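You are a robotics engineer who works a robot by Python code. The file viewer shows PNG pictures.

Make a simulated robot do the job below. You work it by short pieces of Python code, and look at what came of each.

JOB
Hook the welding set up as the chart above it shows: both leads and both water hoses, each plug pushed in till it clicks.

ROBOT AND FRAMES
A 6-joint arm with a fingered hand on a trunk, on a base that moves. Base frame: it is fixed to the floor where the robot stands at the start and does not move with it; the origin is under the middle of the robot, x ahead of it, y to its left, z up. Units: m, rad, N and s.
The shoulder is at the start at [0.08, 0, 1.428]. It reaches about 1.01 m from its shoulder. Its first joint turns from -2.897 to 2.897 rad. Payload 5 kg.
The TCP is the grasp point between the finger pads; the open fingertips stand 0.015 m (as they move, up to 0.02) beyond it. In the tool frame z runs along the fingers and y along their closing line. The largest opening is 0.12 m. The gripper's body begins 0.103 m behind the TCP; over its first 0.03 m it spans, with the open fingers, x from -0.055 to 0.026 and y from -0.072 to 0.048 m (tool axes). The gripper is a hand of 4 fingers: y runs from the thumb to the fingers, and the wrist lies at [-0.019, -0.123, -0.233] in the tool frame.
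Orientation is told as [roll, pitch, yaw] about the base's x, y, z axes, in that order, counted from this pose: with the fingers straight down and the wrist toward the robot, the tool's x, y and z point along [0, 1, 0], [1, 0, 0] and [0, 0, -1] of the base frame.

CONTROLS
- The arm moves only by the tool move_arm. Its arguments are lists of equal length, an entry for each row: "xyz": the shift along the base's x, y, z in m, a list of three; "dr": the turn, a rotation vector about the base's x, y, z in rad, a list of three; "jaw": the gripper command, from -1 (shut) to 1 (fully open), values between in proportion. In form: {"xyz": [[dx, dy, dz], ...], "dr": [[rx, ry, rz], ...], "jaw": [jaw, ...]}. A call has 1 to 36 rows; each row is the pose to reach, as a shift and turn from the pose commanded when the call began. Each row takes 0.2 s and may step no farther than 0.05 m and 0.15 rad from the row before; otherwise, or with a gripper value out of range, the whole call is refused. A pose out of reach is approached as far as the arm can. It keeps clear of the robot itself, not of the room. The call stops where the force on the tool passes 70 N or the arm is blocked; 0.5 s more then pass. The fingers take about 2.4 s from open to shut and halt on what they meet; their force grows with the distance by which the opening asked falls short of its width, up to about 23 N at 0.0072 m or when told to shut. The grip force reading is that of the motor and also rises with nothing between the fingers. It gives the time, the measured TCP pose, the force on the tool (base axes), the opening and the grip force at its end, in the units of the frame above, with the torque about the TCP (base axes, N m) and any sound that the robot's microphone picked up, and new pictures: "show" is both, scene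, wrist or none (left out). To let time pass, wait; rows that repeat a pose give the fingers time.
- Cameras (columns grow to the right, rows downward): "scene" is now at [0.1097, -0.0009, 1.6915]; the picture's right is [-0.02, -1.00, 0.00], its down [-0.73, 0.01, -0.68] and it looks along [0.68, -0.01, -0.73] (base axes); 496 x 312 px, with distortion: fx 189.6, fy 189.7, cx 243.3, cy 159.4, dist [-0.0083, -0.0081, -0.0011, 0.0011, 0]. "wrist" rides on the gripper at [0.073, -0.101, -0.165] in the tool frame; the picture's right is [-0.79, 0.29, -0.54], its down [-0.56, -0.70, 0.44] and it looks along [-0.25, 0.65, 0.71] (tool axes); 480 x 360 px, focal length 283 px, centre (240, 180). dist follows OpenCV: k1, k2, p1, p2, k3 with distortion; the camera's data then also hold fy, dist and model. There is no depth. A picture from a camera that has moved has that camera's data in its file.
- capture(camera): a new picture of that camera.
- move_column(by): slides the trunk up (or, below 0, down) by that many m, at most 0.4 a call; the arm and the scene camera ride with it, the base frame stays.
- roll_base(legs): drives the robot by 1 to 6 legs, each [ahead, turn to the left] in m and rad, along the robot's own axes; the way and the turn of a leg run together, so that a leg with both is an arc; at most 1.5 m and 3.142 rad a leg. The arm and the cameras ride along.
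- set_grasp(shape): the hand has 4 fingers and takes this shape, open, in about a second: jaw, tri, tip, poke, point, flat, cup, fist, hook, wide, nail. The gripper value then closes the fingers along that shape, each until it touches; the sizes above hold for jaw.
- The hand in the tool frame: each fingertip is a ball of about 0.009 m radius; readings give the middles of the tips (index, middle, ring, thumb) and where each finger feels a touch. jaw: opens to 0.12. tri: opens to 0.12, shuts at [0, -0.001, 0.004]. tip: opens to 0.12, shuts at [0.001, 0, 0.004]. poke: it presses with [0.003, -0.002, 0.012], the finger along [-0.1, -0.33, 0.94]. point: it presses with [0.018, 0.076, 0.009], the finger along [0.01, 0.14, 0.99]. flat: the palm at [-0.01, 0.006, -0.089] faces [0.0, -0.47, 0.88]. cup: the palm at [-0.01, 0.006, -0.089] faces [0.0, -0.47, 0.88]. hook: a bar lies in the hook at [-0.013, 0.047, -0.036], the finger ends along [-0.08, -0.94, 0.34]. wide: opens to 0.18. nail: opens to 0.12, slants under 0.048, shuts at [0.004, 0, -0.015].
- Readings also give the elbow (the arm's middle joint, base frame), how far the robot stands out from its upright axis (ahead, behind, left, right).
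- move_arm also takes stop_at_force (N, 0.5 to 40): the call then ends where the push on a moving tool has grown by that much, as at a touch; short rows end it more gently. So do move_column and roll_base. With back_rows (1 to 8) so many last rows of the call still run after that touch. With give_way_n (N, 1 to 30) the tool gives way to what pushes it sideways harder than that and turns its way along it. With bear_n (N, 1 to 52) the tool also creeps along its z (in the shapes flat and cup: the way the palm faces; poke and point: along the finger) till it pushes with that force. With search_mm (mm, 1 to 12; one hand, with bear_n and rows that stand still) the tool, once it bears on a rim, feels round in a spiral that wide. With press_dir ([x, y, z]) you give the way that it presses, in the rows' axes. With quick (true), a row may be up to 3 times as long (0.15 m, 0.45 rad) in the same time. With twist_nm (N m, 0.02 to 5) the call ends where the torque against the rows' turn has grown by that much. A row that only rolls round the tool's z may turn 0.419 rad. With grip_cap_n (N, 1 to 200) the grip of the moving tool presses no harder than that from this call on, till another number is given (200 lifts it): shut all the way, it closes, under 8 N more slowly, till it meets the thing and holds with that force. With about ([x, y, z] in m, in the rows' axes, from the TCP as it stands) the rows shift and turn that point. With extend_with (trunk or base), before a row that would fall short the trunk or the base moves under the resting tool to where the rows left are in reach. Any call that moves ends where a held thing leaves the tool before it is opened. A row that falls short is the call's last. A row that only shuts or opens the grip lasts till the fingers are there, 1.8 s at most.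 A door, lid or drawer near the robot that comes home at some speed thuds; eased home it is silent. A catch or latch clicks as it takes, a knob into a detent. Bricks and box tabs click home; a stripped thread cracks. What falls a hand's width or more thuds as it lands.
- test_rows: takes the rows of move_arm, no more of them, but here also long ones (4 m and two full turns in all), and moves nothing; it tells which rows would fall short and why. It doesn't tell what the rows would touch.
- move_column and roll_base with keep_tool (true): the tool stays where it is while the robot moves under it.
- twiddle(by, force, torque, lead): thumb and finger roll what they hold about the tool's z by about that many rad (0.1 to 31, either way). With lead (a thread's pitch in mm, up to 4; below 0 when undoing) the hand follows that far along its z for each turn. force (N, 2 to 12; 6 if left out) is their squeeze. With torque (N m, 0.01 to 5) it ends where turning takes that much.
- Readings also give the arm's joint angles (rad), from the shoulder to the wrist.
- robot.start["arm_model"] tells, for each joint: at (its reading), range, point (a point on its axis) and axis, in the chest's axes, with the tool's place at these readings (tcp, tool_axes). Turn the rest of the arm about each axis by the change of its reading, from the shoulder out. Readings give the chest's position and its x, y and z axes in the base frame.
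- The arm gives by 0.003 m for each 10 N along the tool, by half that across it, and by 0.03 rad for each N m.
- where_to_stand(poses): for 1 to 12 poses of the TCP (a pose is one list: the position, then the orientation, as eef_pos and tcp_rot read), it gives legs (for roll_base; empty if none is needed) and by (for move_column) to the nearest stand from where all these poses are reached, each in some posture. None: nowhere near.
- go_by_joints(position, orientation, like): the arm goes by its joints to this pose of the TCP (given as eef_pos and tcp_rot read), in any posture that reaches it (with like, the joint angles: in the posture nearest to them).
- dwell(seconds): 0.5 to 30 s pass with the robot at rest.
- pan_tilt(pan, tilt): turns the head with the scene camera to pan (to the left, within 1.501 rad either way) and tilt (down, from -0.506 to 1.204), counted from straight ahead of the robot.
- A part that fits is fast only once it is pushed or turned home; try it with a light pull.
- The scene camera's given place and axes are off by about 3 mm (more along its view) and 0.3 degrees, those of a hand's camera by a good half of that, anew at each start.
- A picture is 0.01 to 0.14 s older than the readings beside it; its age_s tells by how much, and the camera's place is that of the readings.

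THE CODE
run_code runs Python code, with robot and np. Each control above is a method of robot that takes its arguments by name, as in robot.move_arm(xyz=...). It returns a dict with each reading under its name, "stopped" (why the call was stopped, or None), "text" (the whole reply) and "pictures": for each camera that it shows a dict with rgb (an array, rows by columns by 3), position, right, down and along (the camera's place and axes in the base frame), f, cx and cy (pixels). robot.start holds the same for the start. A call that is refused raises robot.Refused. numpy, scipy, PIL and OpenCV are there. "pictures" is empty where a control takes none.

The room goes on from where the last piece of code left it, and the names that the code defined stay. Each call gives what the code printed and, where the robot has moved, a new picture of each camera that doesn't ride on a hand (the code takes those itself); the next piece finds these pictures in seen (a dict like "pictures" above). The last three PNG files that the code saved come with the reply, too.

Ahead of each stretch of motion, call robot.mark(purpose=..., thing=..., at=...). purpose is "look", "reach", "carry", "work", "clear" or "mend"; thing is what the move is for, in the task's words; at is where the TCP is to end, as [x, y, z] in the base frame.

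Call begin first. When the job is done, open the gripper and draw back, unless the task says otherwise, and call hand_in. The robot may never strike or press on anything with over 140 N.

Request:
begin()

```text
The code runs in /workdir/runs/start0.
time: 0.0
eef_pos: [0.4904, 0.5194, 1.1878]
tcp_rot: [0.0, 0.0, 0.0]
force: [-0.2, -0.2, 0.0]
torque: [0.0, 0.02, -0.03]
finger_gap: 0.1196
grasp_force: 0.2
shape: jaw
fingertips: [[0.0083, 0.068, 0.0036], [-0.0141, 0.0687, 0.0048], [-0.0366, 0.0689, -0.0006], [-0.0003, -0.0694, 0.0019]]
joint angles: [-1.049, 0.841, 0.0, 1.604, -0.613, -2.004, 0.66]
elbow: [0.2452, 0.2832, 1.1828]
trunk travel left (down, up): [-0.707, 0.133]
robot x, y, heading: [0.0018, -0.0021, -0.004]
stands out: [0.582, 0.296, 0.611, 0.338]
chest position: [0.0009, 0.0005, 1.4265]
chest axes: [[1.0, 0.0, -0.0001], [0.0, 1.0, -0.0002], [0.0001, 0.0002, 1.0]]
head pan, tilt: [-0.016, 0.822]
at 0 s; pictures: scene
```

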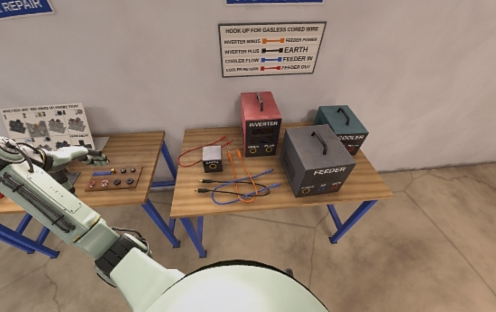

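```python
from PIL import Image
import cv2, json
print(robot.start.keys())
for k,v in robot.start.items():
    if k not in('pictures',): print(k, v if k!='text' else '')
p=robot.start['pictures']
for k in p: print(k,{a:b for a,b in p[k].items() if a!='rgb'})
def save(rgb,name,box=None,s=3):
    im=Image.fromarray(rgb)
    if box: im=im.crop(box)
    im=im.resize((int(im.width*s),int(im.height*s)),Image.LANCZOS); im.save(name)
save(p['scene']['rgb'],'a.png',None,3)
save(p['scene']['rgb'],'b.png',(160,80,400,230),6)
save(p['scene']['rgb'],'c.png',(205,10,340,90),8)
```

```text
dict_keys(['stopped', 'text', 'time', 'eef_pos', 'tcp_rot', 'force', 'torque', 'finger_gap', 'grasp_force', 'shape', 'fingertips', 'joint angles', 'elbow', 'trunk travel left (down, up)', 'robot x, y, heading', 'stands out', 'chest position', 'chest axes', 'head pan, tilt', 'pictures', 'arm_model'])
stopped None
text 
time 0.0
eef_pos [0.4904, 0.5194, 1.1878]
tcp_rot [0.0, 0.0, 0.0]
force [-0.2, -0.2, 0.0]
torque [0.0, 0.02, -0.03]
finger_gap 0.1196
grasp_force 0.2
shape jaw
fingertips [[0.0083, 0.068, 0.0036], [-0.0141, 0.0687, 0.0048], [-0.0366, 0.0689, -0.0006], [-0.0003, -0.0694, 0.0019]]
joint angles [-1.049, 0.841, 0.0, 1.604, -0.613, -2.004, 0.66]
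elbow [0.2452, 0.2832, 1.1828]
trunk travel left (down, up) [-0.707, 0.133]
robot x, y, heading [0.0018, -0.0021, -0.004]
stands out [0.582, 0.296, 0.611, 0.338]
chest position [0.0009, 0.0005, 1.4265]
chest axes [[1.0, 0.0, -0.0001], [0.0, 1.0, -0.0002], [0.0001, 0.0002, 1.0]]
head pan, tilt [-0.016, 0.822]
arm_model {'at': [-1.04894, 0.84038, 0.0, 1.60361, -0.61174, -2.00364, 0.66061], 'range': [[-2.86234, 2.86234], [-1.15192, 2.16421], [0.0, 0.0], [0.03491, 2.56563], [-2.86234, 2.86234], [-2.00713, 2.00713], [-3.00197, 3.00197]], 'point': [[0.0799, -0.0003, 0.1051], [0.0799, -0.0003, 0.0001], [0.1252, 0.0786, -0.0814], [0.2439, 0.2851, -0.2426], [0.2935, 0.3713, -0.1841], [0.3675, 0.5, -0.0069], [0.4096, 0.5, -0.0628]], 'axis': [[0.0001, 0.0002, -1.0], [0.8669, -0.4984, 0.0], [0.0, 0.0, 0.0], [0.8669, -0.4984, 0.0], [0.3201, 0.5567, 0.7666], [0.4902, -0.7897, 0.3688], [0.6017, 0.0005, -0.7987]], 'slides': [False, False, False, False, False, False, False], 'tcp': [0.4904, 0.5196, -0.2399], 'tool_axes': [[-0.0002, 1.0, 0.0005], [1.0, 0.0002, -0.0002], [-0.0002, 0.0005, -1.0]]}
scene {'position': array([ 1.0970e-01, -9.0000e-04,  1.6915e+00]), 'right': array([-1.570e-02, -9.999e-01,  2.000e-04]), 'down': array([-0.7327,  0.0114, -0.6804]), 'along': array([ 0.6803, -0.0108, -0.7328]), 'f': 189.6, 'cx': 243.3, 'cy': 159.4, 'fy': 189.7, 'dist': array([-0.0083, -0.0081, -0.0011,  0.0011,  0.    ]), 'model': 'radial', 'age_s': 0.029}
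wrist {'position': array([0.3906, 0.5942, 1.3517]), 'right': array([ 0.2893, -0.7893,  0.5416]), 'down': array([-0.7004, -0.5602, -0.4422]), 'along': array([ 0.6524, -0.2514, -0.715 ]), 'f': 283.1, 'cx': 240.0, 'cy': 180.0, 'age_s': 0.043}
at 0 s; pictures: a.png, b.png, c.png
```

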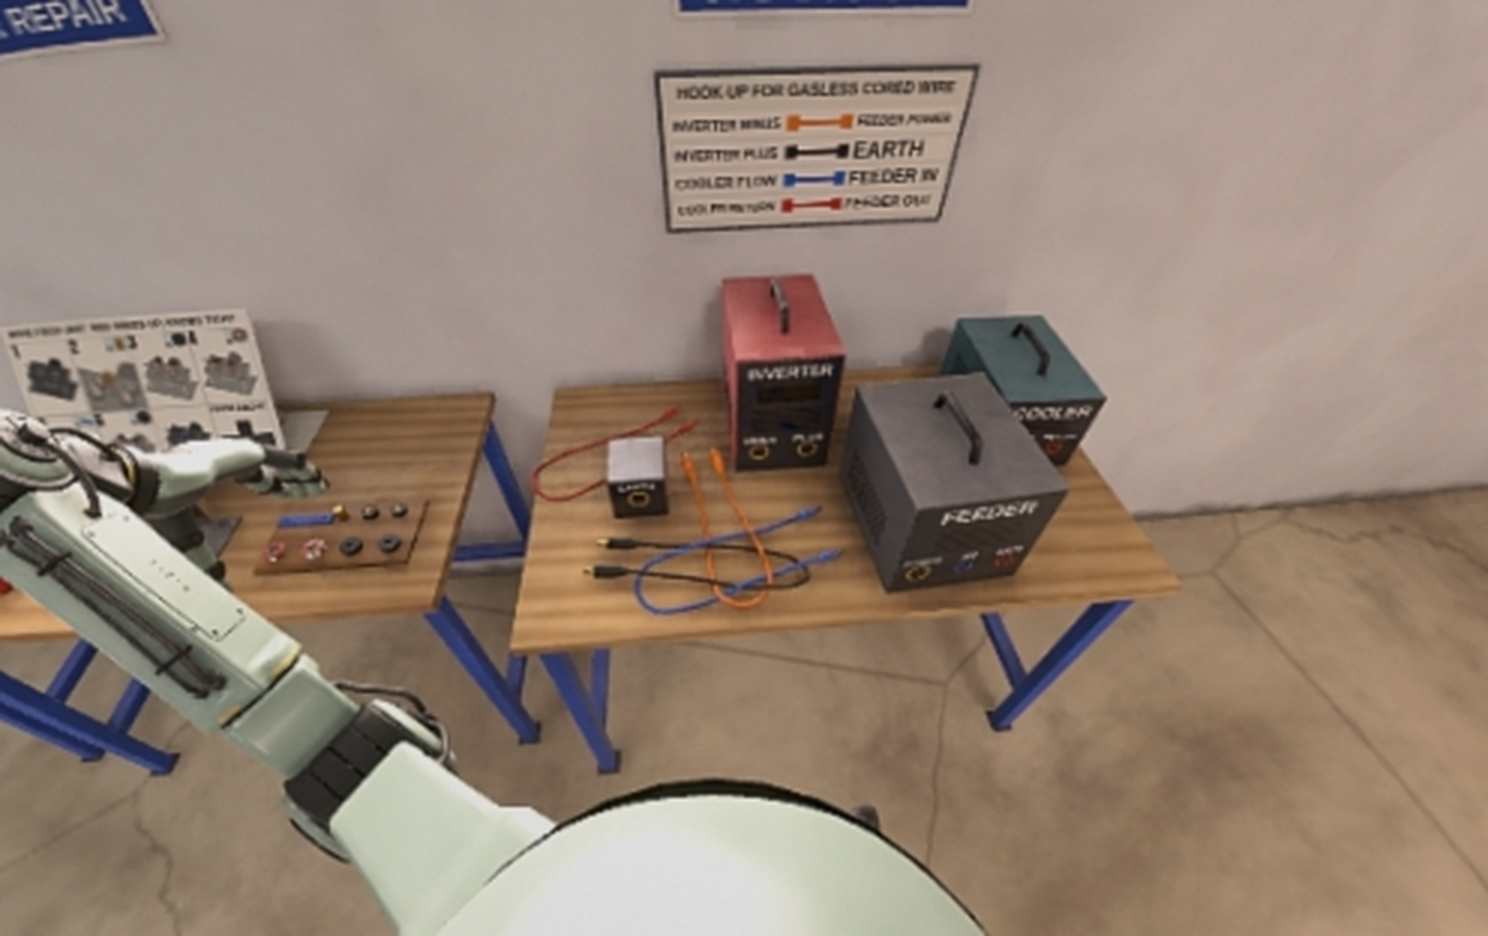

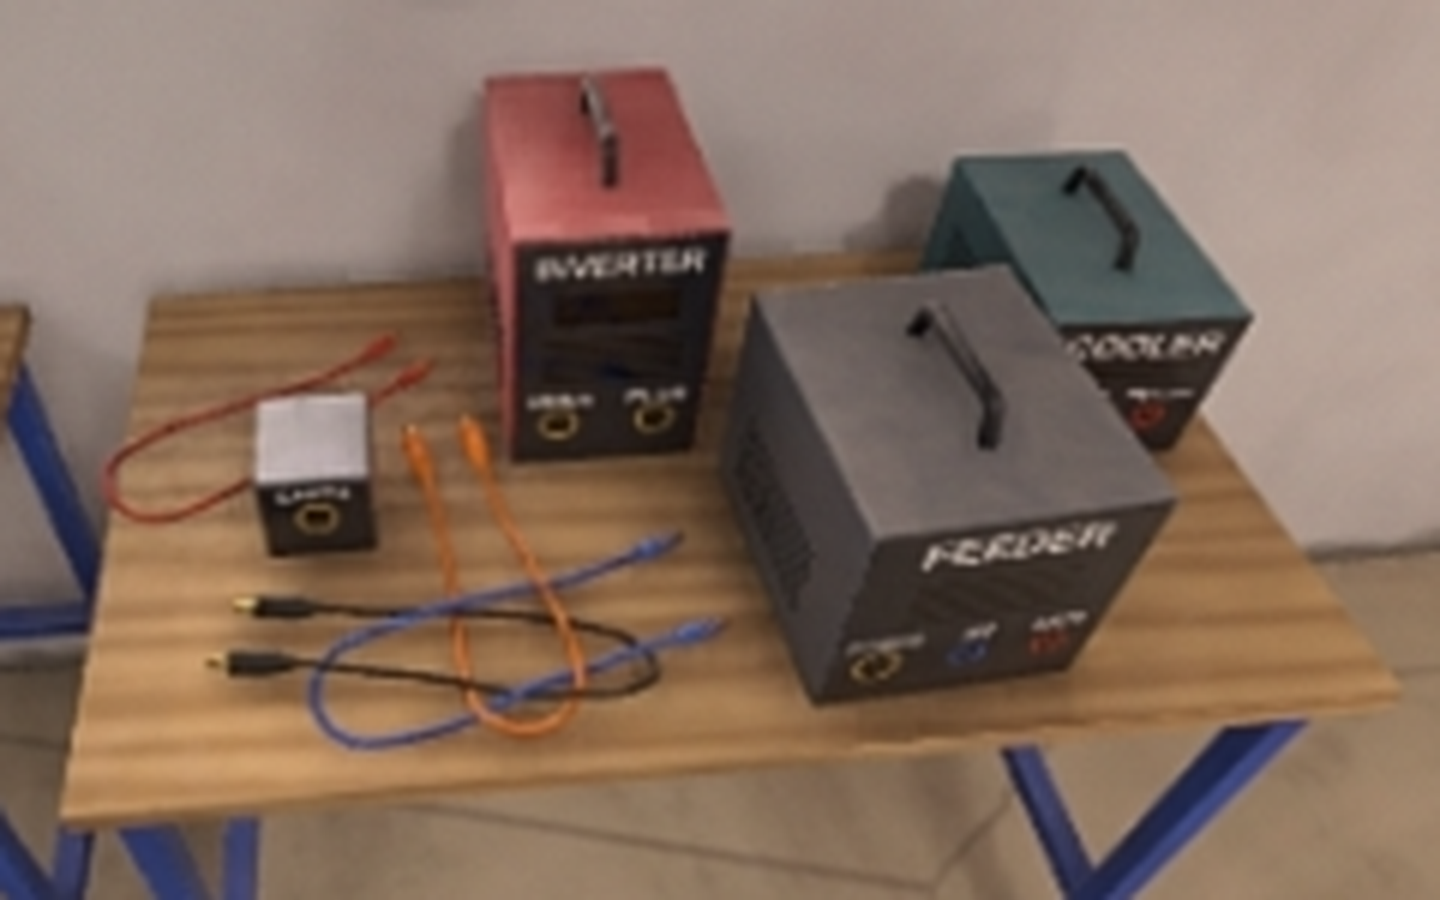

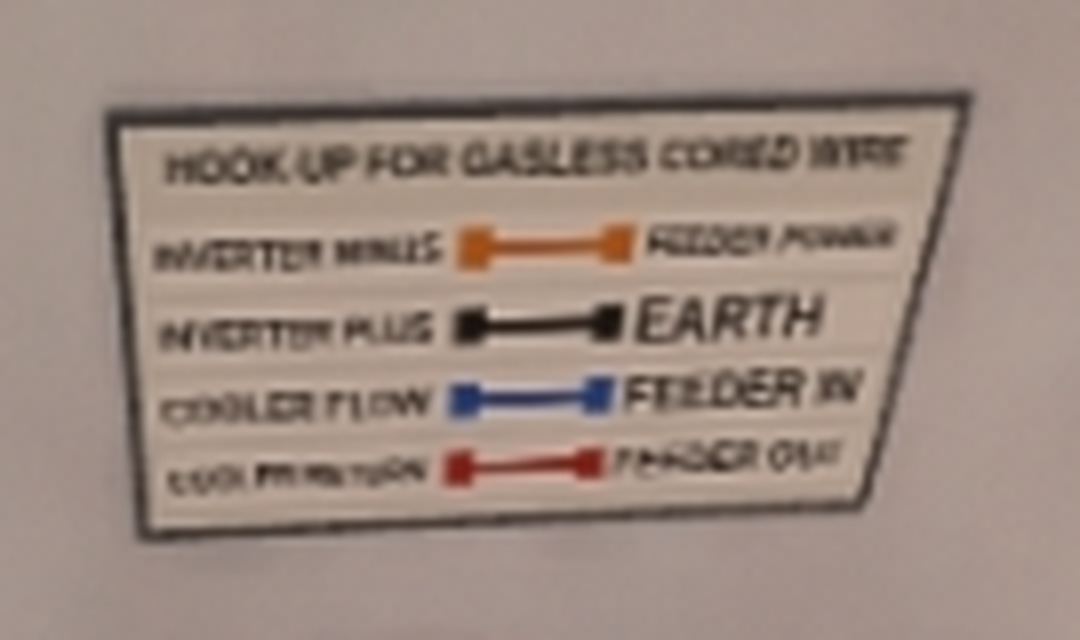

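```python
from scipy.spatial.transform import Rotation as Rot
def ray(c,u,v):
    f=c['f']; fy=c.get('fy',f)
    if 'dist' in c:
        K=np.array([[f,0,c['cx']],[0,fy,c['cy']],[0,0,1]])
        x,y=cv2.undistortPoints(np.array([[[u,v]]],float),K,np.array(c['dist'],float))[0,0]
    else: x,y=(u-c['cx'])/f,(v-c['cy'])/fy
    d=np.array(c['right'])*x+np.array(c['down'])*y+np.array(c['along'])
    return np.array(c['position'],float),d/np.linalg.norm(d)
def proj(c,P):
    P=np.atleast_2d(np.array(P,float))-c['position']
    Q=np.stack([P@c['right'],P@c['down'],P@c['along']],1)
    f=c['f']; fy=c.get('fy',f)
    K=np.array([[f,0,c['cx']],[0,fy,c['cy']],[0,0,1]])
    uv=cv2.projectPoints(Q,np.zeros(3),np.zeros(3),K,np.array(c.get('dist',np.zeros(5)),float))[0][:,0]
    return uv[0] if len(uv)==1 else uv
def onz(c,u,v,z):
    o,d=ray(c,u,v); return o+d*(z-o[2])/d[2]
def tri(obs):
    A=np.zeros((3,3));b=np.zeros(3);rs=[]
    for c,u,v in obs:
        o,d=ray(c,u,v); M=np.eye(3)-np.outer(d,d);A+=M;b+=M@o;rs.append((o,M))
    P=np.linalg.solve(A,b)
    return P,[round(float(np.linalg.norm(M@(P-o))),4) for o,M in rs]
np.set_printoptions(precision=4,suppress=True,linewidth=150)
S0=p['scene'];W0=p['wrist']
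save(W0['rgb'],'a.png',None,3)
def z3(u,v): return (u+.5)/3-.5,(v+.5)/3-.5
for n,uv in dict(legFL=(608,770),legFR=(1000,727),wall1=(1140,519),wall2=(1487,487),legL=(530,740)).items(): print(n,onz(S0,*z3(*uv),0))
for z in (0.7,0.75,0.8,0.85,.9):
  print(z,[onz(S0,*z3(*uv),z)[:2] for uv in [(511,650),(1179,587),(555,390)]])
```

```text
legFL [0.5897 0.3312 0.    ]
legFR [ 0.6873 -0.7897  0.    ]
wall1 [ 1.4463 -1.5872  0.    ]
wall2 [ 1.5798 -3.1783  0.    ]
legL [0.672  0.5647 0.    ]
0.7 [array([0.6016, 0.4018]), array([ 0.7156, -0.922 ]), array([1.3766, 0.4697])]
0.75 [array([0.5768, 0.3815]), array([ 0.6851, -0.8756]), array([1.3127, 0.446 ])]
0.8 [array([0.552 , 0.3612]), array([ 0.6545, -0.8291]), array([1.2488, 0.4223])]
0.85 [array([0.5272, 0.3409]), array([ 0.624 , -0.7827]), array([1.1849, 0.3985])]
0.9 [array([0.5024, 0.3206]), array([ 0.5934, -0.7362]), array([1.1211, 0.3748])]
at 0 s; pictures: a.png
```

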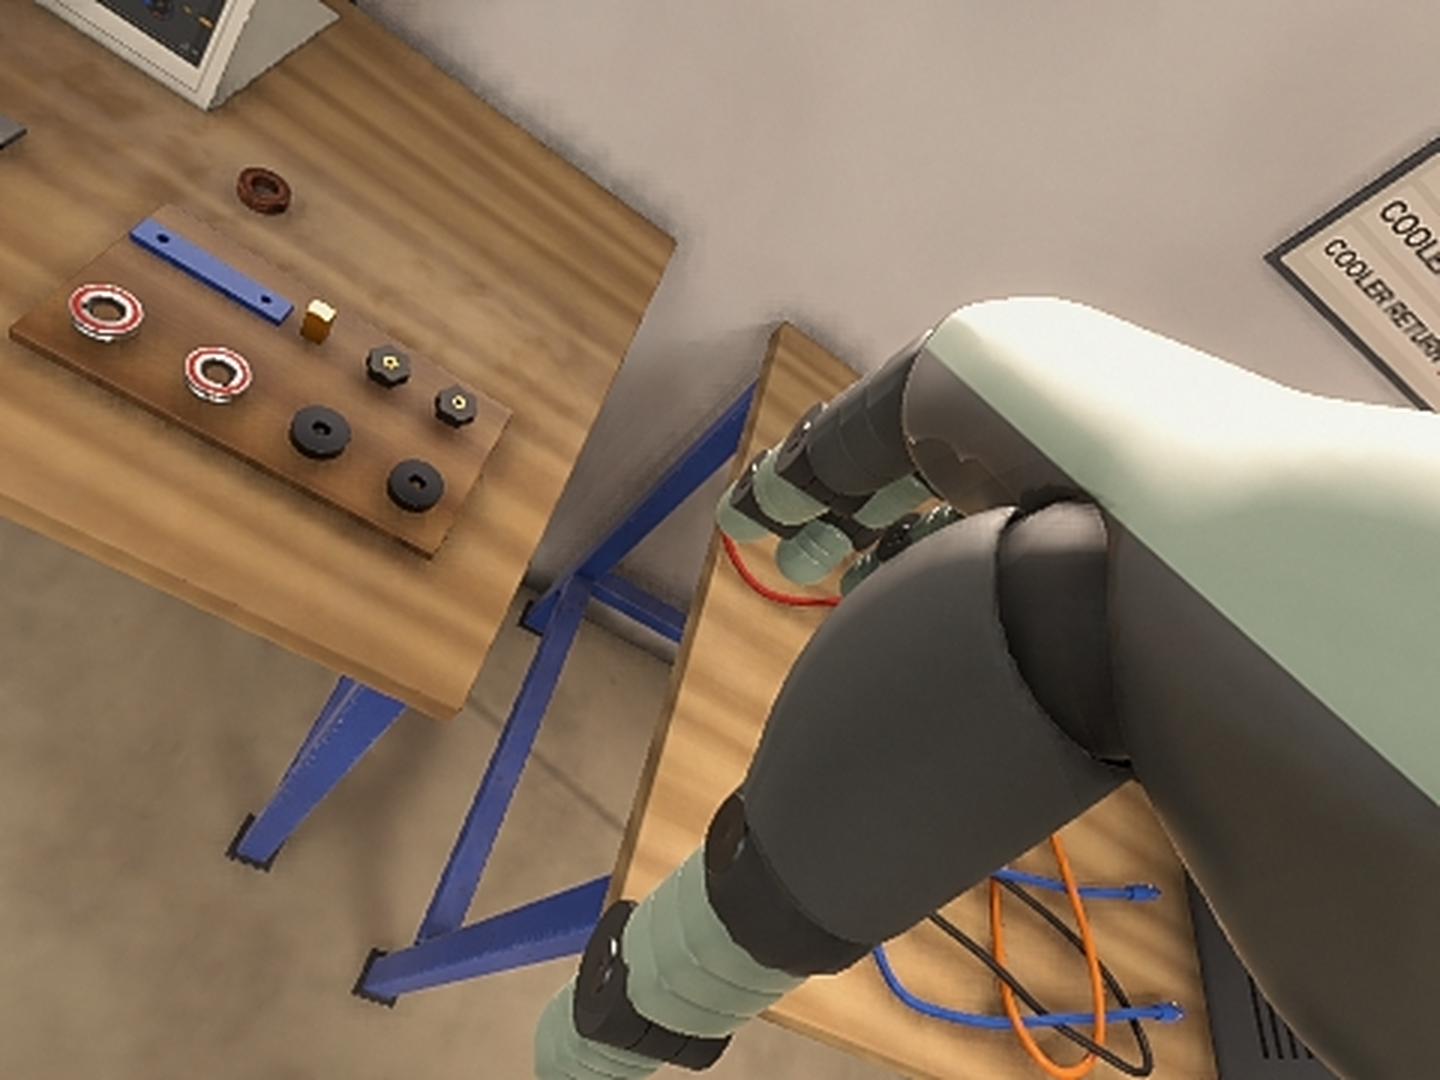

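```python
def zb(u,v,box=(160,80),s=6): return (u+.5)/s-.5+box[0],(v+.5)/s-.5+box[1]
print(tri([(S0,*z3(555,390)),(W0,*z3(783,322))]))
print(tri([(S0,*zb(678,539)),(W0,*z3(1158,891))]))
print(tri([(S0,*zb(722,625)),(W0,*z3(1181,1012))]))
print(tri([(S0,*z3(493,394)),(W0,*z3(677,242))]))
print(tri([(S0,*z3(667,232)),(W0,*z3(1265,258))]))
print(tri([(S0,*z3(389,543)),(W0,*z3(416,483))]))
```

```text
(array([1.2625, 0.4275, 0.7838]), [0.0044, 0.0044])
(array([ 0.8442, -0.1903,  0.8063]), [0.0012, 0.0012])
(array([ 0.738 , -0.2195,  0.8046]), [0.0019, 0.0019])
(array([1.2501, 0.5819, 0.7844]), [0.0032, 0.0032])
(array([1.2979, 0.1131, 1.1684]), [0.0039, 0.0039])
(array([0.7548, 0.6363, 0.8229]), [0.0046, 0.0046])
at 0 s; pictures: none, as the robot has not moved
```

```python
ZT=0.795
pts=dict(tFL=(62,820),tFR=(1402,692),tBL=(150,298),invFL=(512,463),invFR=(692,451),feedFL=(815,706),feedFR=(1068,669),feedBL=(720,470),earthFL=(270,555),earthFR=(377,548),coolFR=(1170,450))
G={}
for k,v in pts.items(): G[k]=onz(S0,*zb(*v),ZT); print(k,G[k])
for k,v in dict(red1tip=(397,337),red1back=(360,358),red2tip=(433,362),red2back=(395,385),or1tip=(408,424),or1back=(428,480),or2tip=(464,414),or2back=(484,470),bl1tip=(682,537),bl1back=(635,552),bl2tip=(724,624),bl2back=(675,638),bk1tip=(235,604),bk1back=(310,607),bk2tip=(208,663),bk2back=(290,662)).items():
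    print(k,onz(S0,*zb(*v),ZT+.01))
def onplane(c,u,v,A,B):
    n=np.cross(B-A,[0,0,1]);n/=np.linalg.norm(n);o,d=ray(c,u,v);return o+d*((A-o)@n)/(d@n)
for k,v,a in [('minus',(558,424),'inv'),('plus',(654,416),'inv'),('invTL',(514,241),'inv'),('invTR',(730,229),'inv'),('power',(876,664),'feed'),('in',(968,651),'feed'),('out',(1049,640),'feed'),('feedTL',(876,538),'feed'),('feedTR',(1177,497),'feed'),('earth',(317,516),'earth'),('eTL',(256,482),'earth'),('eTR',(372,477),'earth')]:
    print(k,onplane(S0,*zb(*v),G[a+'FL'],G[a+'FR']))
d=G['tFR']-G['tFL'];print(np.degrees(np.arctan2(d[0],-d[1])))
for k,v in [('ret',(1146,413)),('cTR',(1252,315))]:
    print(k,onplane(S0,*zb(*v),G['coolFR'],G['coolFR']+d))
```

```text
tFL [0.5549 0.3638 0.795 ]
tFR [ 0.6601 -0.8385  0.795 ]
tBL [1.2603 0.4263 0.795 ]
invFL [ 0.9654 -0.0251  0.795 ]
invFR [ 0.9805 -0.2234  0.795 ]
feedFL [ 0.6562 -0.2935  0.795 ]
feedFR [ 0.6916 -0.5376  0.795 ]
feedBL [ 0.9514 -0.25    0.795 ]
earthFL [0.8404 0.223  0.795 ]
earthFR [0.848 0.115 0.795]
coolFR [ 0.9734 -0.7514  0.795 ]
red1tip [1.1673 0.1091 0.805 ]
red1back [1.1298 0.1509 0.805 ]
red2tip [1.1213 0.0646 0.805 ]
red2back [1.0821 0.1073 0.805 ]
or1tip [1.0177 0.0897 0.805 ]
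or1back [0.9323 0.065  0.805 ]
or2tip [1.0327 0.0275 0.805 ]
or2back [0.946  0.0054 0.805 ]
bl1tip [ 0.8494 -0.1951  0.805 ]
bl1back [ 0.8305 -0.1455  0.805 ]
bl2tip [ 0.7411 -0.2218  0.805 ]
bl2back [ 0.7258 -0.1733  0.805 ]
bk1tip [0.7718 0.2469 0.805 ]
bk1back [0.7672 0.174  0.805 ]
bk2tip [0.7043 0.2622 0.805 ]
bk2back [0.7044 0.1863 0.805 ]
minus [ 0.9691 -0.0734  0.85  ]
plus [ 0.9769 -0.1755  0.8526]
invTL [ 0.9654 -0.0249  1.0849]
invTR [ 0.9805 -0.2226  1.0852]
power [ 0.6625 -0.3366  0.8525]
in [ 0.6747 -0.4213  0.8523]
out [ 0.6858 -0.4976  0.8513]
feedTL [ 0.6559 -0.2913  1.0328]
feedTR [ 0.6911 -0.5346  1.0352]
earth [0.8442 0.1692 0.8499]
eTL [0.8406 0.2199 0.9037]
eTR [0.8482 0.1112 0.9007]
5.000690304245895
ret [ 0.9686 -0.6967  0.8569]
cTR [ 0.9734 -0.7508  0.9846]
at 0 s; pictures: none, as the robot has not moved
```

```python
AM=robot.start['arm_model']
Q0=np.array(AM['at']);AX=np.array(AM['axis']);PT=np.array(AM['point']);RG=np.array(AM['range'])
T0=np.eye(4);T0[:3,:3]=np.array(AM['tool_axes']).T;T0[:3,3]=AM['tcp']
u,_,vt=np.linalg.svd(T0[:3,:3]);T0[:3,:3]=u@vt
def fk(q,all=False):
    T=np.eye(4);Ts=[]
    for i in range(7):
        if i!=2:
            R=Rot.from_rotvec(AX[i]/np.linalg.norm(AX[i])*(q[i]-Q0[i])).as_matrix()
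            M=np.eye(4);M[:3,:3]=R;M[:3,3]=PT[i]-R@PT[i];T=T@M
        Ts.append(T)
    if all: return T@T0,[ (Ts[i]@np.r_[PT[i],1])[:3] for i in range(7)]
    return T@T0
RB=np.array([[0,1,0],[1,0,0],[0,0,-1.]]).T
def Rof(rpy): return Rot.from_euler('xyz',rpy).as_matrix()@RB
def rpyof(R): return Rot.from_matrix(R@RB.T).as_euler('xyz')
print(proj(S0,W0['position']),proj(S0,robot.start['eef_pos']))
save(S0['rgb'],'a.png',(0,110,130,220),9)
save(W0['rgb'],'b.png',(270,250,420,360),8)
save(S0['rgb'],'c.png',(170,130,290,215),11)
```

```text
[ -5.5983 172.3838] [ 85.1326 180.2281]
at 0 s; pictures: a.png, b.png, c.png
```

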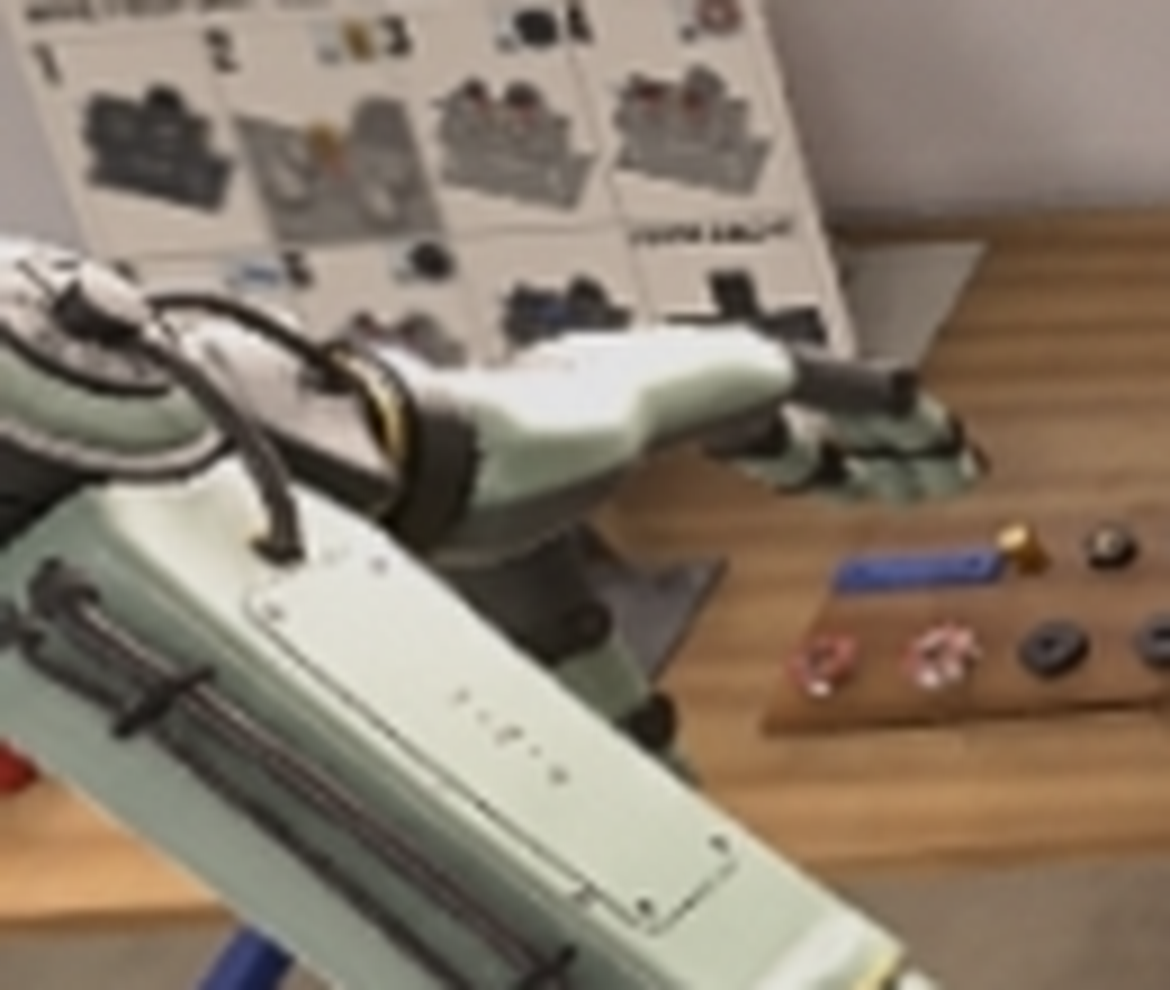

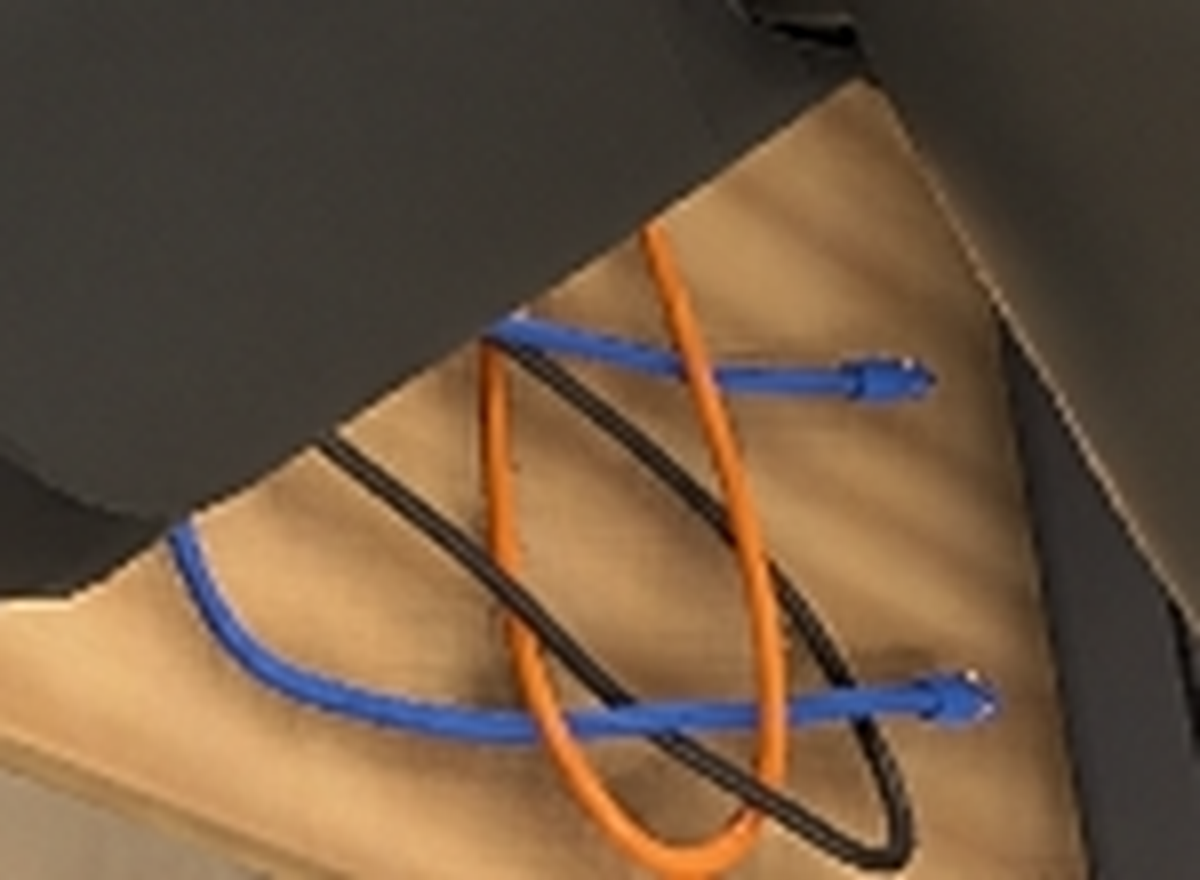

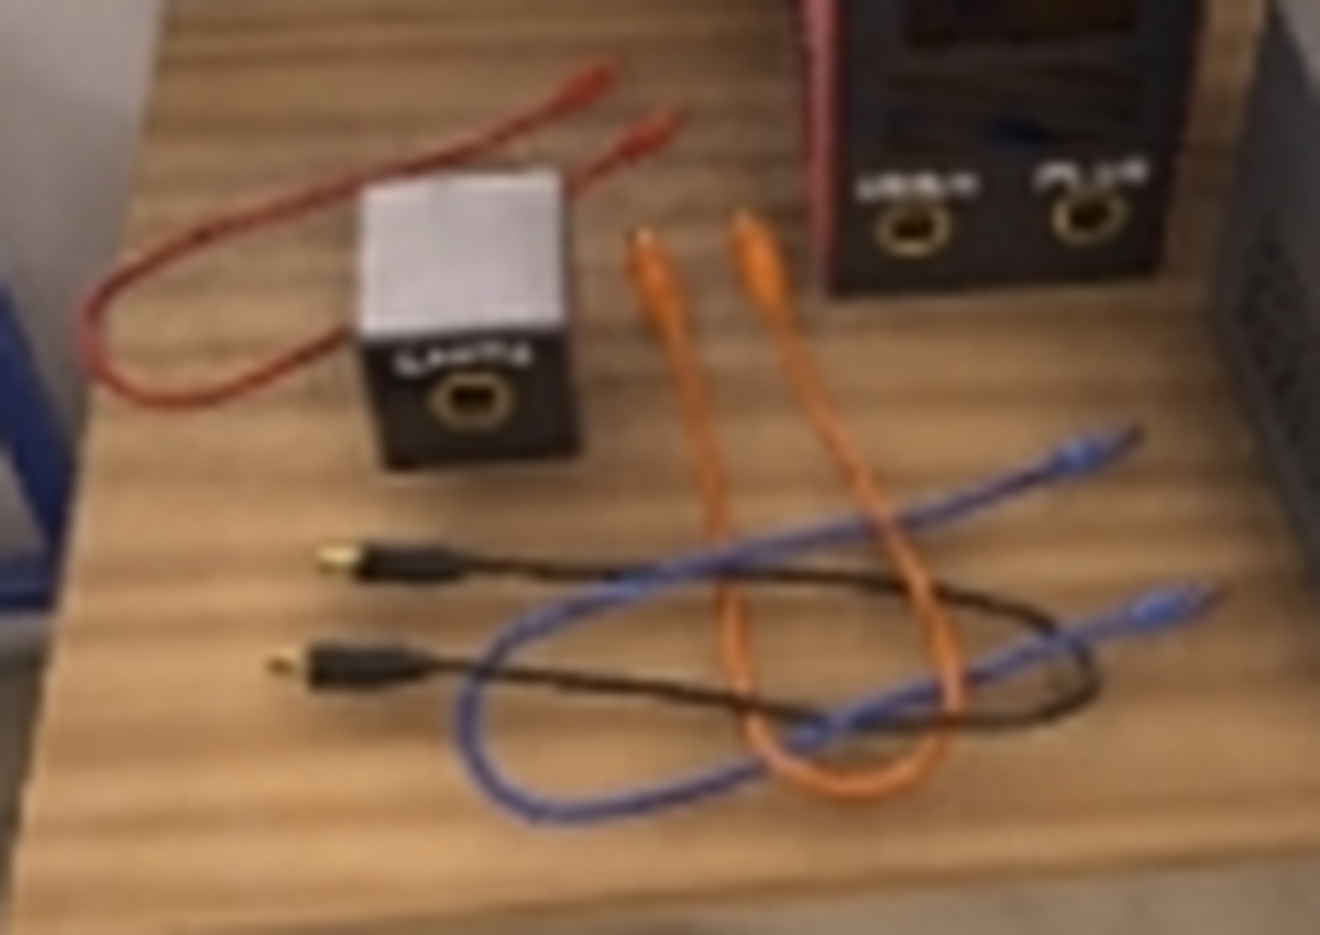

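```python
from scipy.optimize import least_squares
print('wheel',onz(S0,*z3(865,815),0.05),onz(S0,*z3(865,815),0.15))
for k,v,z in [('eBL',(259,404),.902),('eBR',(365,394),.902),('iBL',(485,78),1.085),('iBR',(665,69),1.085),('fBL',(754,291),1.034),('fBR',(1008,265),1.034),('cBL',(955,158),.985),('cBR',(1126,152),.985),('cFR',(1252,315),.985)]:
    print(k,onz(S0,*zb(*v),z))
IDX=[0,1,3,4,5,6]
def chestT(bx,by,h,z):
    T=np.eye(4);T[:3,:3]=Rot.from_euler('z',h).as_matrix();T[:3,3]=[bx,by,z];return T
# analytic-ish IK: wrist centre then numeric wrist
W_T=np.linalg.inv(T0)@np.r_[PT[5],1];print('wrist in tool',W_T)
def ik(Tc,pos,R,q0):
    Tt=np.eye(4);Tt[:3,:3]=R;Tt[:3,3]=pos;Tt=np.linalg.inv(Tc)@Tt
    q=np.array(q0,float).copy()
    for it in range(60):
        T,P=fk(q,True)
        e=np.r_[Tt[:3,3]-T[:3,3],0.3*Rot.from_matrix(Tt[:3,:3]@T[:3,:3].T).as_rotvec()]
        if np.linalg.norm(e)<1e-4: break
        J=np.zeros((6,6));Rr=np.eye(3);c=0
        for i in range(7):
            if i==2: continue
            a=Rr@AX[i];J[:3,c]=np.cross(a,T[:3,3]-P[i]);J[3:,c]=0.3*a;c+=1
            Rr=Rr@Rot.from_rotvec(AX[i]/np.linalg.norm(AX[i])*(q[i]-Q0[i])).as_matrix()
        dq=J.T@np.linalg.solve(J@J.T+1e-4*np.eye(6),e);m=np.abs(dq).max()
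        if m>0.4:dq*=0.4/m
        q[IDX]+=dq;q=np.clip(q,RG[:,0],RG[:,1])
    return q,np.linalg.norm(e)
def Rgrasp(yaw,tilt,roll=0,pitch=0):
    # plug axis at yaw (deg); tool +x toward tip; tilt = hand leans back over the lead; roll>0 leans the wrist to the right
    R=np.array([[1,0,0],[0,-1,0],[0,0,-1.]]).T
    return Rot.from_euler('z',yaw,degrees=True).as_matrix()@Rot.from_euler('y',-pitch,degrees=True).as_matrix()@Rot.from_euler('x',roll,degrees=True).as_matrix()@Rot.from_euler('y',-tilt,degrees=True).as_matrix()@R
print(Rgrasp(0,30,0),Rgrasp(0,0,30)@W_T[:3])
for q5 in (-.6,):
  for q in ([0,0,0,0,0,0,0],[0,.8,0,1.2,0,0,0],[0,.8,0,1.2,0,-1,0]):
    T,P=fk(q,True);print(q,P[3],P[5],T[:3,3],T[:3,:3].T)
```

```text
wheel [ 0.4585 -0.3484  0.05  ] [ 0.4372 -0.3272  0.15  ]
eBL [0.9495 0.2315 0.902 ]
eBR [0.9626 0.1254 0.902 ]
iBL [ 1.2641 -0.0002  1.085 ]
iBR [ 1.2809 -0.1971  1.085 ]
fBL [ 0.955  -0.2486  1.034 ]
fBR [ 0.9912 -0.4983  1.034 ]
cBL [ 1.26   -0.5391  0.985 ]
cBR [ 1.2704 -0.7419  0.985 ]
cFR [ 0.9729 -0.7505  0.985 ]
wrist in tool [-0.0195 -0.123  -0.233   1.    ]
[[ 0.866  0.     0.5  ]
 [ 0.    -1.     0.   ]
 [ 0.5    0.    -0.866]] [-0.0195 -0.01    0.2632]
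[0, 0, 0, 0, 0, 0, 0] [ 0.1187 -0.0001 -0.407 ] [ 0.08   -0.0001 -0.7469] [ 0.038   0.0194 -1.007 ] [[-0.0002  1.      0.0002]
 [ 0.7987  0.0003 -0.6017]
 [-0.6017  0.     -0.7987]]
[0, 0.8, 0, 1.2, 0, 0, 0] [ 0.399  -0.0001 -0.2557] [ 0.7241 -0.0002 -0.1494] [ 0.978   0.0193 -0.0794] [[-0.      1.      0.0001]
 [ 0.2147 -0.0001  0.9767]
 [ 0.9767  0.     -0.2147]]
[0, 0.8, 0, 1.2, 0, -1, 0] [ 0.399  -0.0001 -0.2557] [ 0.7241 -0.0002 -0.1494] [ 0.9202  0.0193 -0.3253] [[-0.0001  1.      0.0001]
 [ 0.9379  0.      0.347 ]
 [ 0.347   0.0001 -0.9379]]
at 0 s; pictures: none, as the robot has not moved
```

```python
robot.mark(purpose='look',thing='room between the base and the table',at=robot.start['eef_pos'])
r=robot.pan_tilt(pan=-0.5,tilt=1.2)
S1=r['pictures']['scene'];save(S1['rgb'],'a.png',None,3);print(r['text'])
```

```text
time: 1.3
eef_pos: [0.4903, 0.5194, 1.1878]
tcp_rot: [0.0, 0.0, 0.0]
force: [0.0, 0.5, 1.0]
torque: [-0.02, 0.0, 0.0]
finger_gap: 0.1196
grasp_force: 0.0
shape: jaw
fingertips: [[0.0083, 0.068, 0.0036], [-0.0141, 0.0687, 0.0048], [-0.0366, 0.0689, -0.0006], [-0.0003, -0.0694, 0.0019]]
joint angles: [-1.049, 0.841, 0.0, 1.604, -0.613, -2.004, 0.66]
elbow: [0.2452, 0.2832, 1.1828]
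trunk travel left (down, up): [-0.707, 0.133]
robot x, y, heading: [0.0018, -0.0021, -0.004]
stands out: [0.582, 0.296, 0.611, 0.338]
chest position: [0.0009, 0.0005, 1.4265]
chest axes: [[1.0, 0.0, 0.0], [0.0, 1.0, -0.0002], [0.0, 0.0002, 1.0]]
head pan, tilt: [-0.499, 1.199]
at 1 s; pictures: scene, a.png
```

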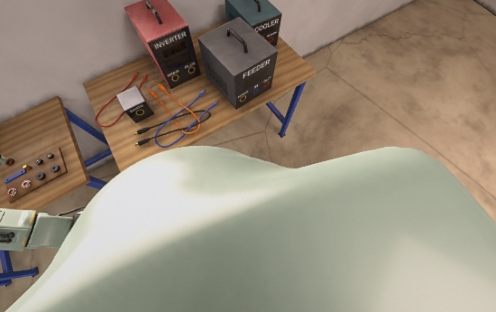

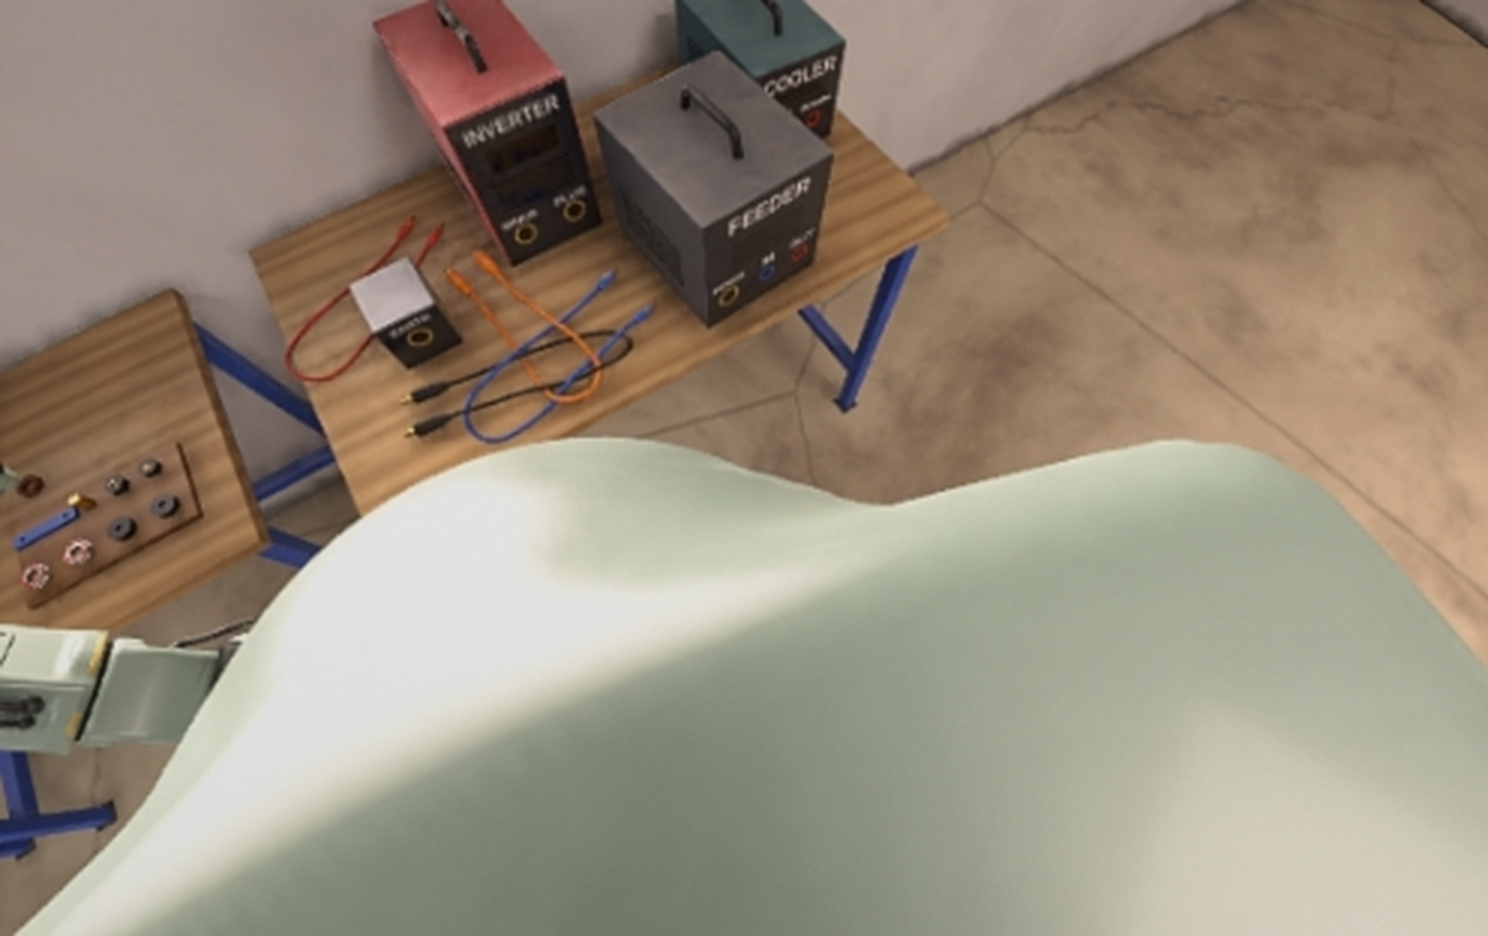

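```python
print(S1['position'],proj(S1,[[0.4585,-0.3484,0.05],[0.4372,-0.3272,0.15],[.256,-.147,1.0]])*3)
def pose(p,R): return list(map(float,p))+list(map(float,rpyof(R)))
PO=dict(or2=([.985,.015,.805],Rgrasp(14,25)),or1=([.975,.077,.805],Rgrasp(16,25)),bk1=([.77,.21,.805],Rgrasp(86,25)),bk2=([.704,.222,.805],Rgrasp(90,25)),
 bl1=([.838,-.165,.805],Rgrasp(-69,25)),bl2=([.732,-.19,.805],Rgrasp(-72,25)),red1=([1.14,.138,.805],Rgrasp(-48,25)),red2=([1.093,.095,.805],Rgrasp(-47,25)),
 minus=([.94,-.075,.852],Rgrasp(5,25)),plus=([.947,-.178,.852],Rgrasp(5,25)),earth=([.815,.167,.852],Rgrasp(5,25)),power=([.633,-.34,.852],Rgrasp(8,25)),fin=([.645,-.425,.852],Rgrasp(8,25)),fout=([.656,-.5,.852],Rgrasp(8,25)),
 flow=([.935,-.605,.852],Rgrasp(3,25,35)),ret=([.94,-.7,.852],Rgrasp(3,25,25)))
for ks in (['or2','or1','bk1','bk2','minus','plus','earth','power'],['red2'],['red1'],['red2','fout'],['bl1','flow'],['flow','ret'],['bl1','bl2','fin','fout','flow','ret']):
    try:
        r=robot.where_to_stand(poses=[pose(*PO[k]) for k in ks]);print(ks,r)
    except Exception as e: print(ks,e)
```

```text
[ 0.0792 -0.0265  1.6656] [[764.0366 522.9956]
 [763.2475 522.5449]
 [747.1303 513.4084]]
['or2', 'or1', 'bk1', 'bk2', 'minus', 'plus', 'earth', 'power'] {'stopped': None, 'text': 'legs: [[0.0, 0.588], [0.2704, 0.0], [0.0, -0.588]]\nby: -0.2', 'legs': [[0.0, 0.588], [0.2704, 0.0], [0.0, -0.588]], 'by': -0.2, 'pictures': {}}
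['red2'] {'stopped': None, 'text': 'legs: None\nby: None', 'legs': None, 'by': None, 'pictures': {}}
['red1'] {'stopped': None, 'text': 'legs: None\nby: None', 'legs': None, 'by': None, 'pictures': {}}
['red2', 'fout'] {'stopped': None, 'text': 'legs: None\nby: None', 'legs': None, 'by': None, 'pictures': {}}
['bl1', 'flow'] {'stopped': None, 'text': 'legs: None\nby: None', 'legs': None, 'by': None, 'pictures': {}}
['flow', 'ret'] {'stopped': None, 'text': 'legs: [[0.0, -0.785], [0.4243, 0.0], [0.0, 0.785]]\nby: -0.2', 'legs': [[0.0, -0.785], [0.4243, 0.0], [0.0, 0.785]], 'by': -0.2, 'pictures': {}}
['bl1', 'bl2', 'fin', 'fout', 'flow', 'ret'] {'stopped': None, 'text': 'legs: None\nby: None', 'legs': None, 'by': None, 'pictures': {}}
at 1 s; pictures: scene
```

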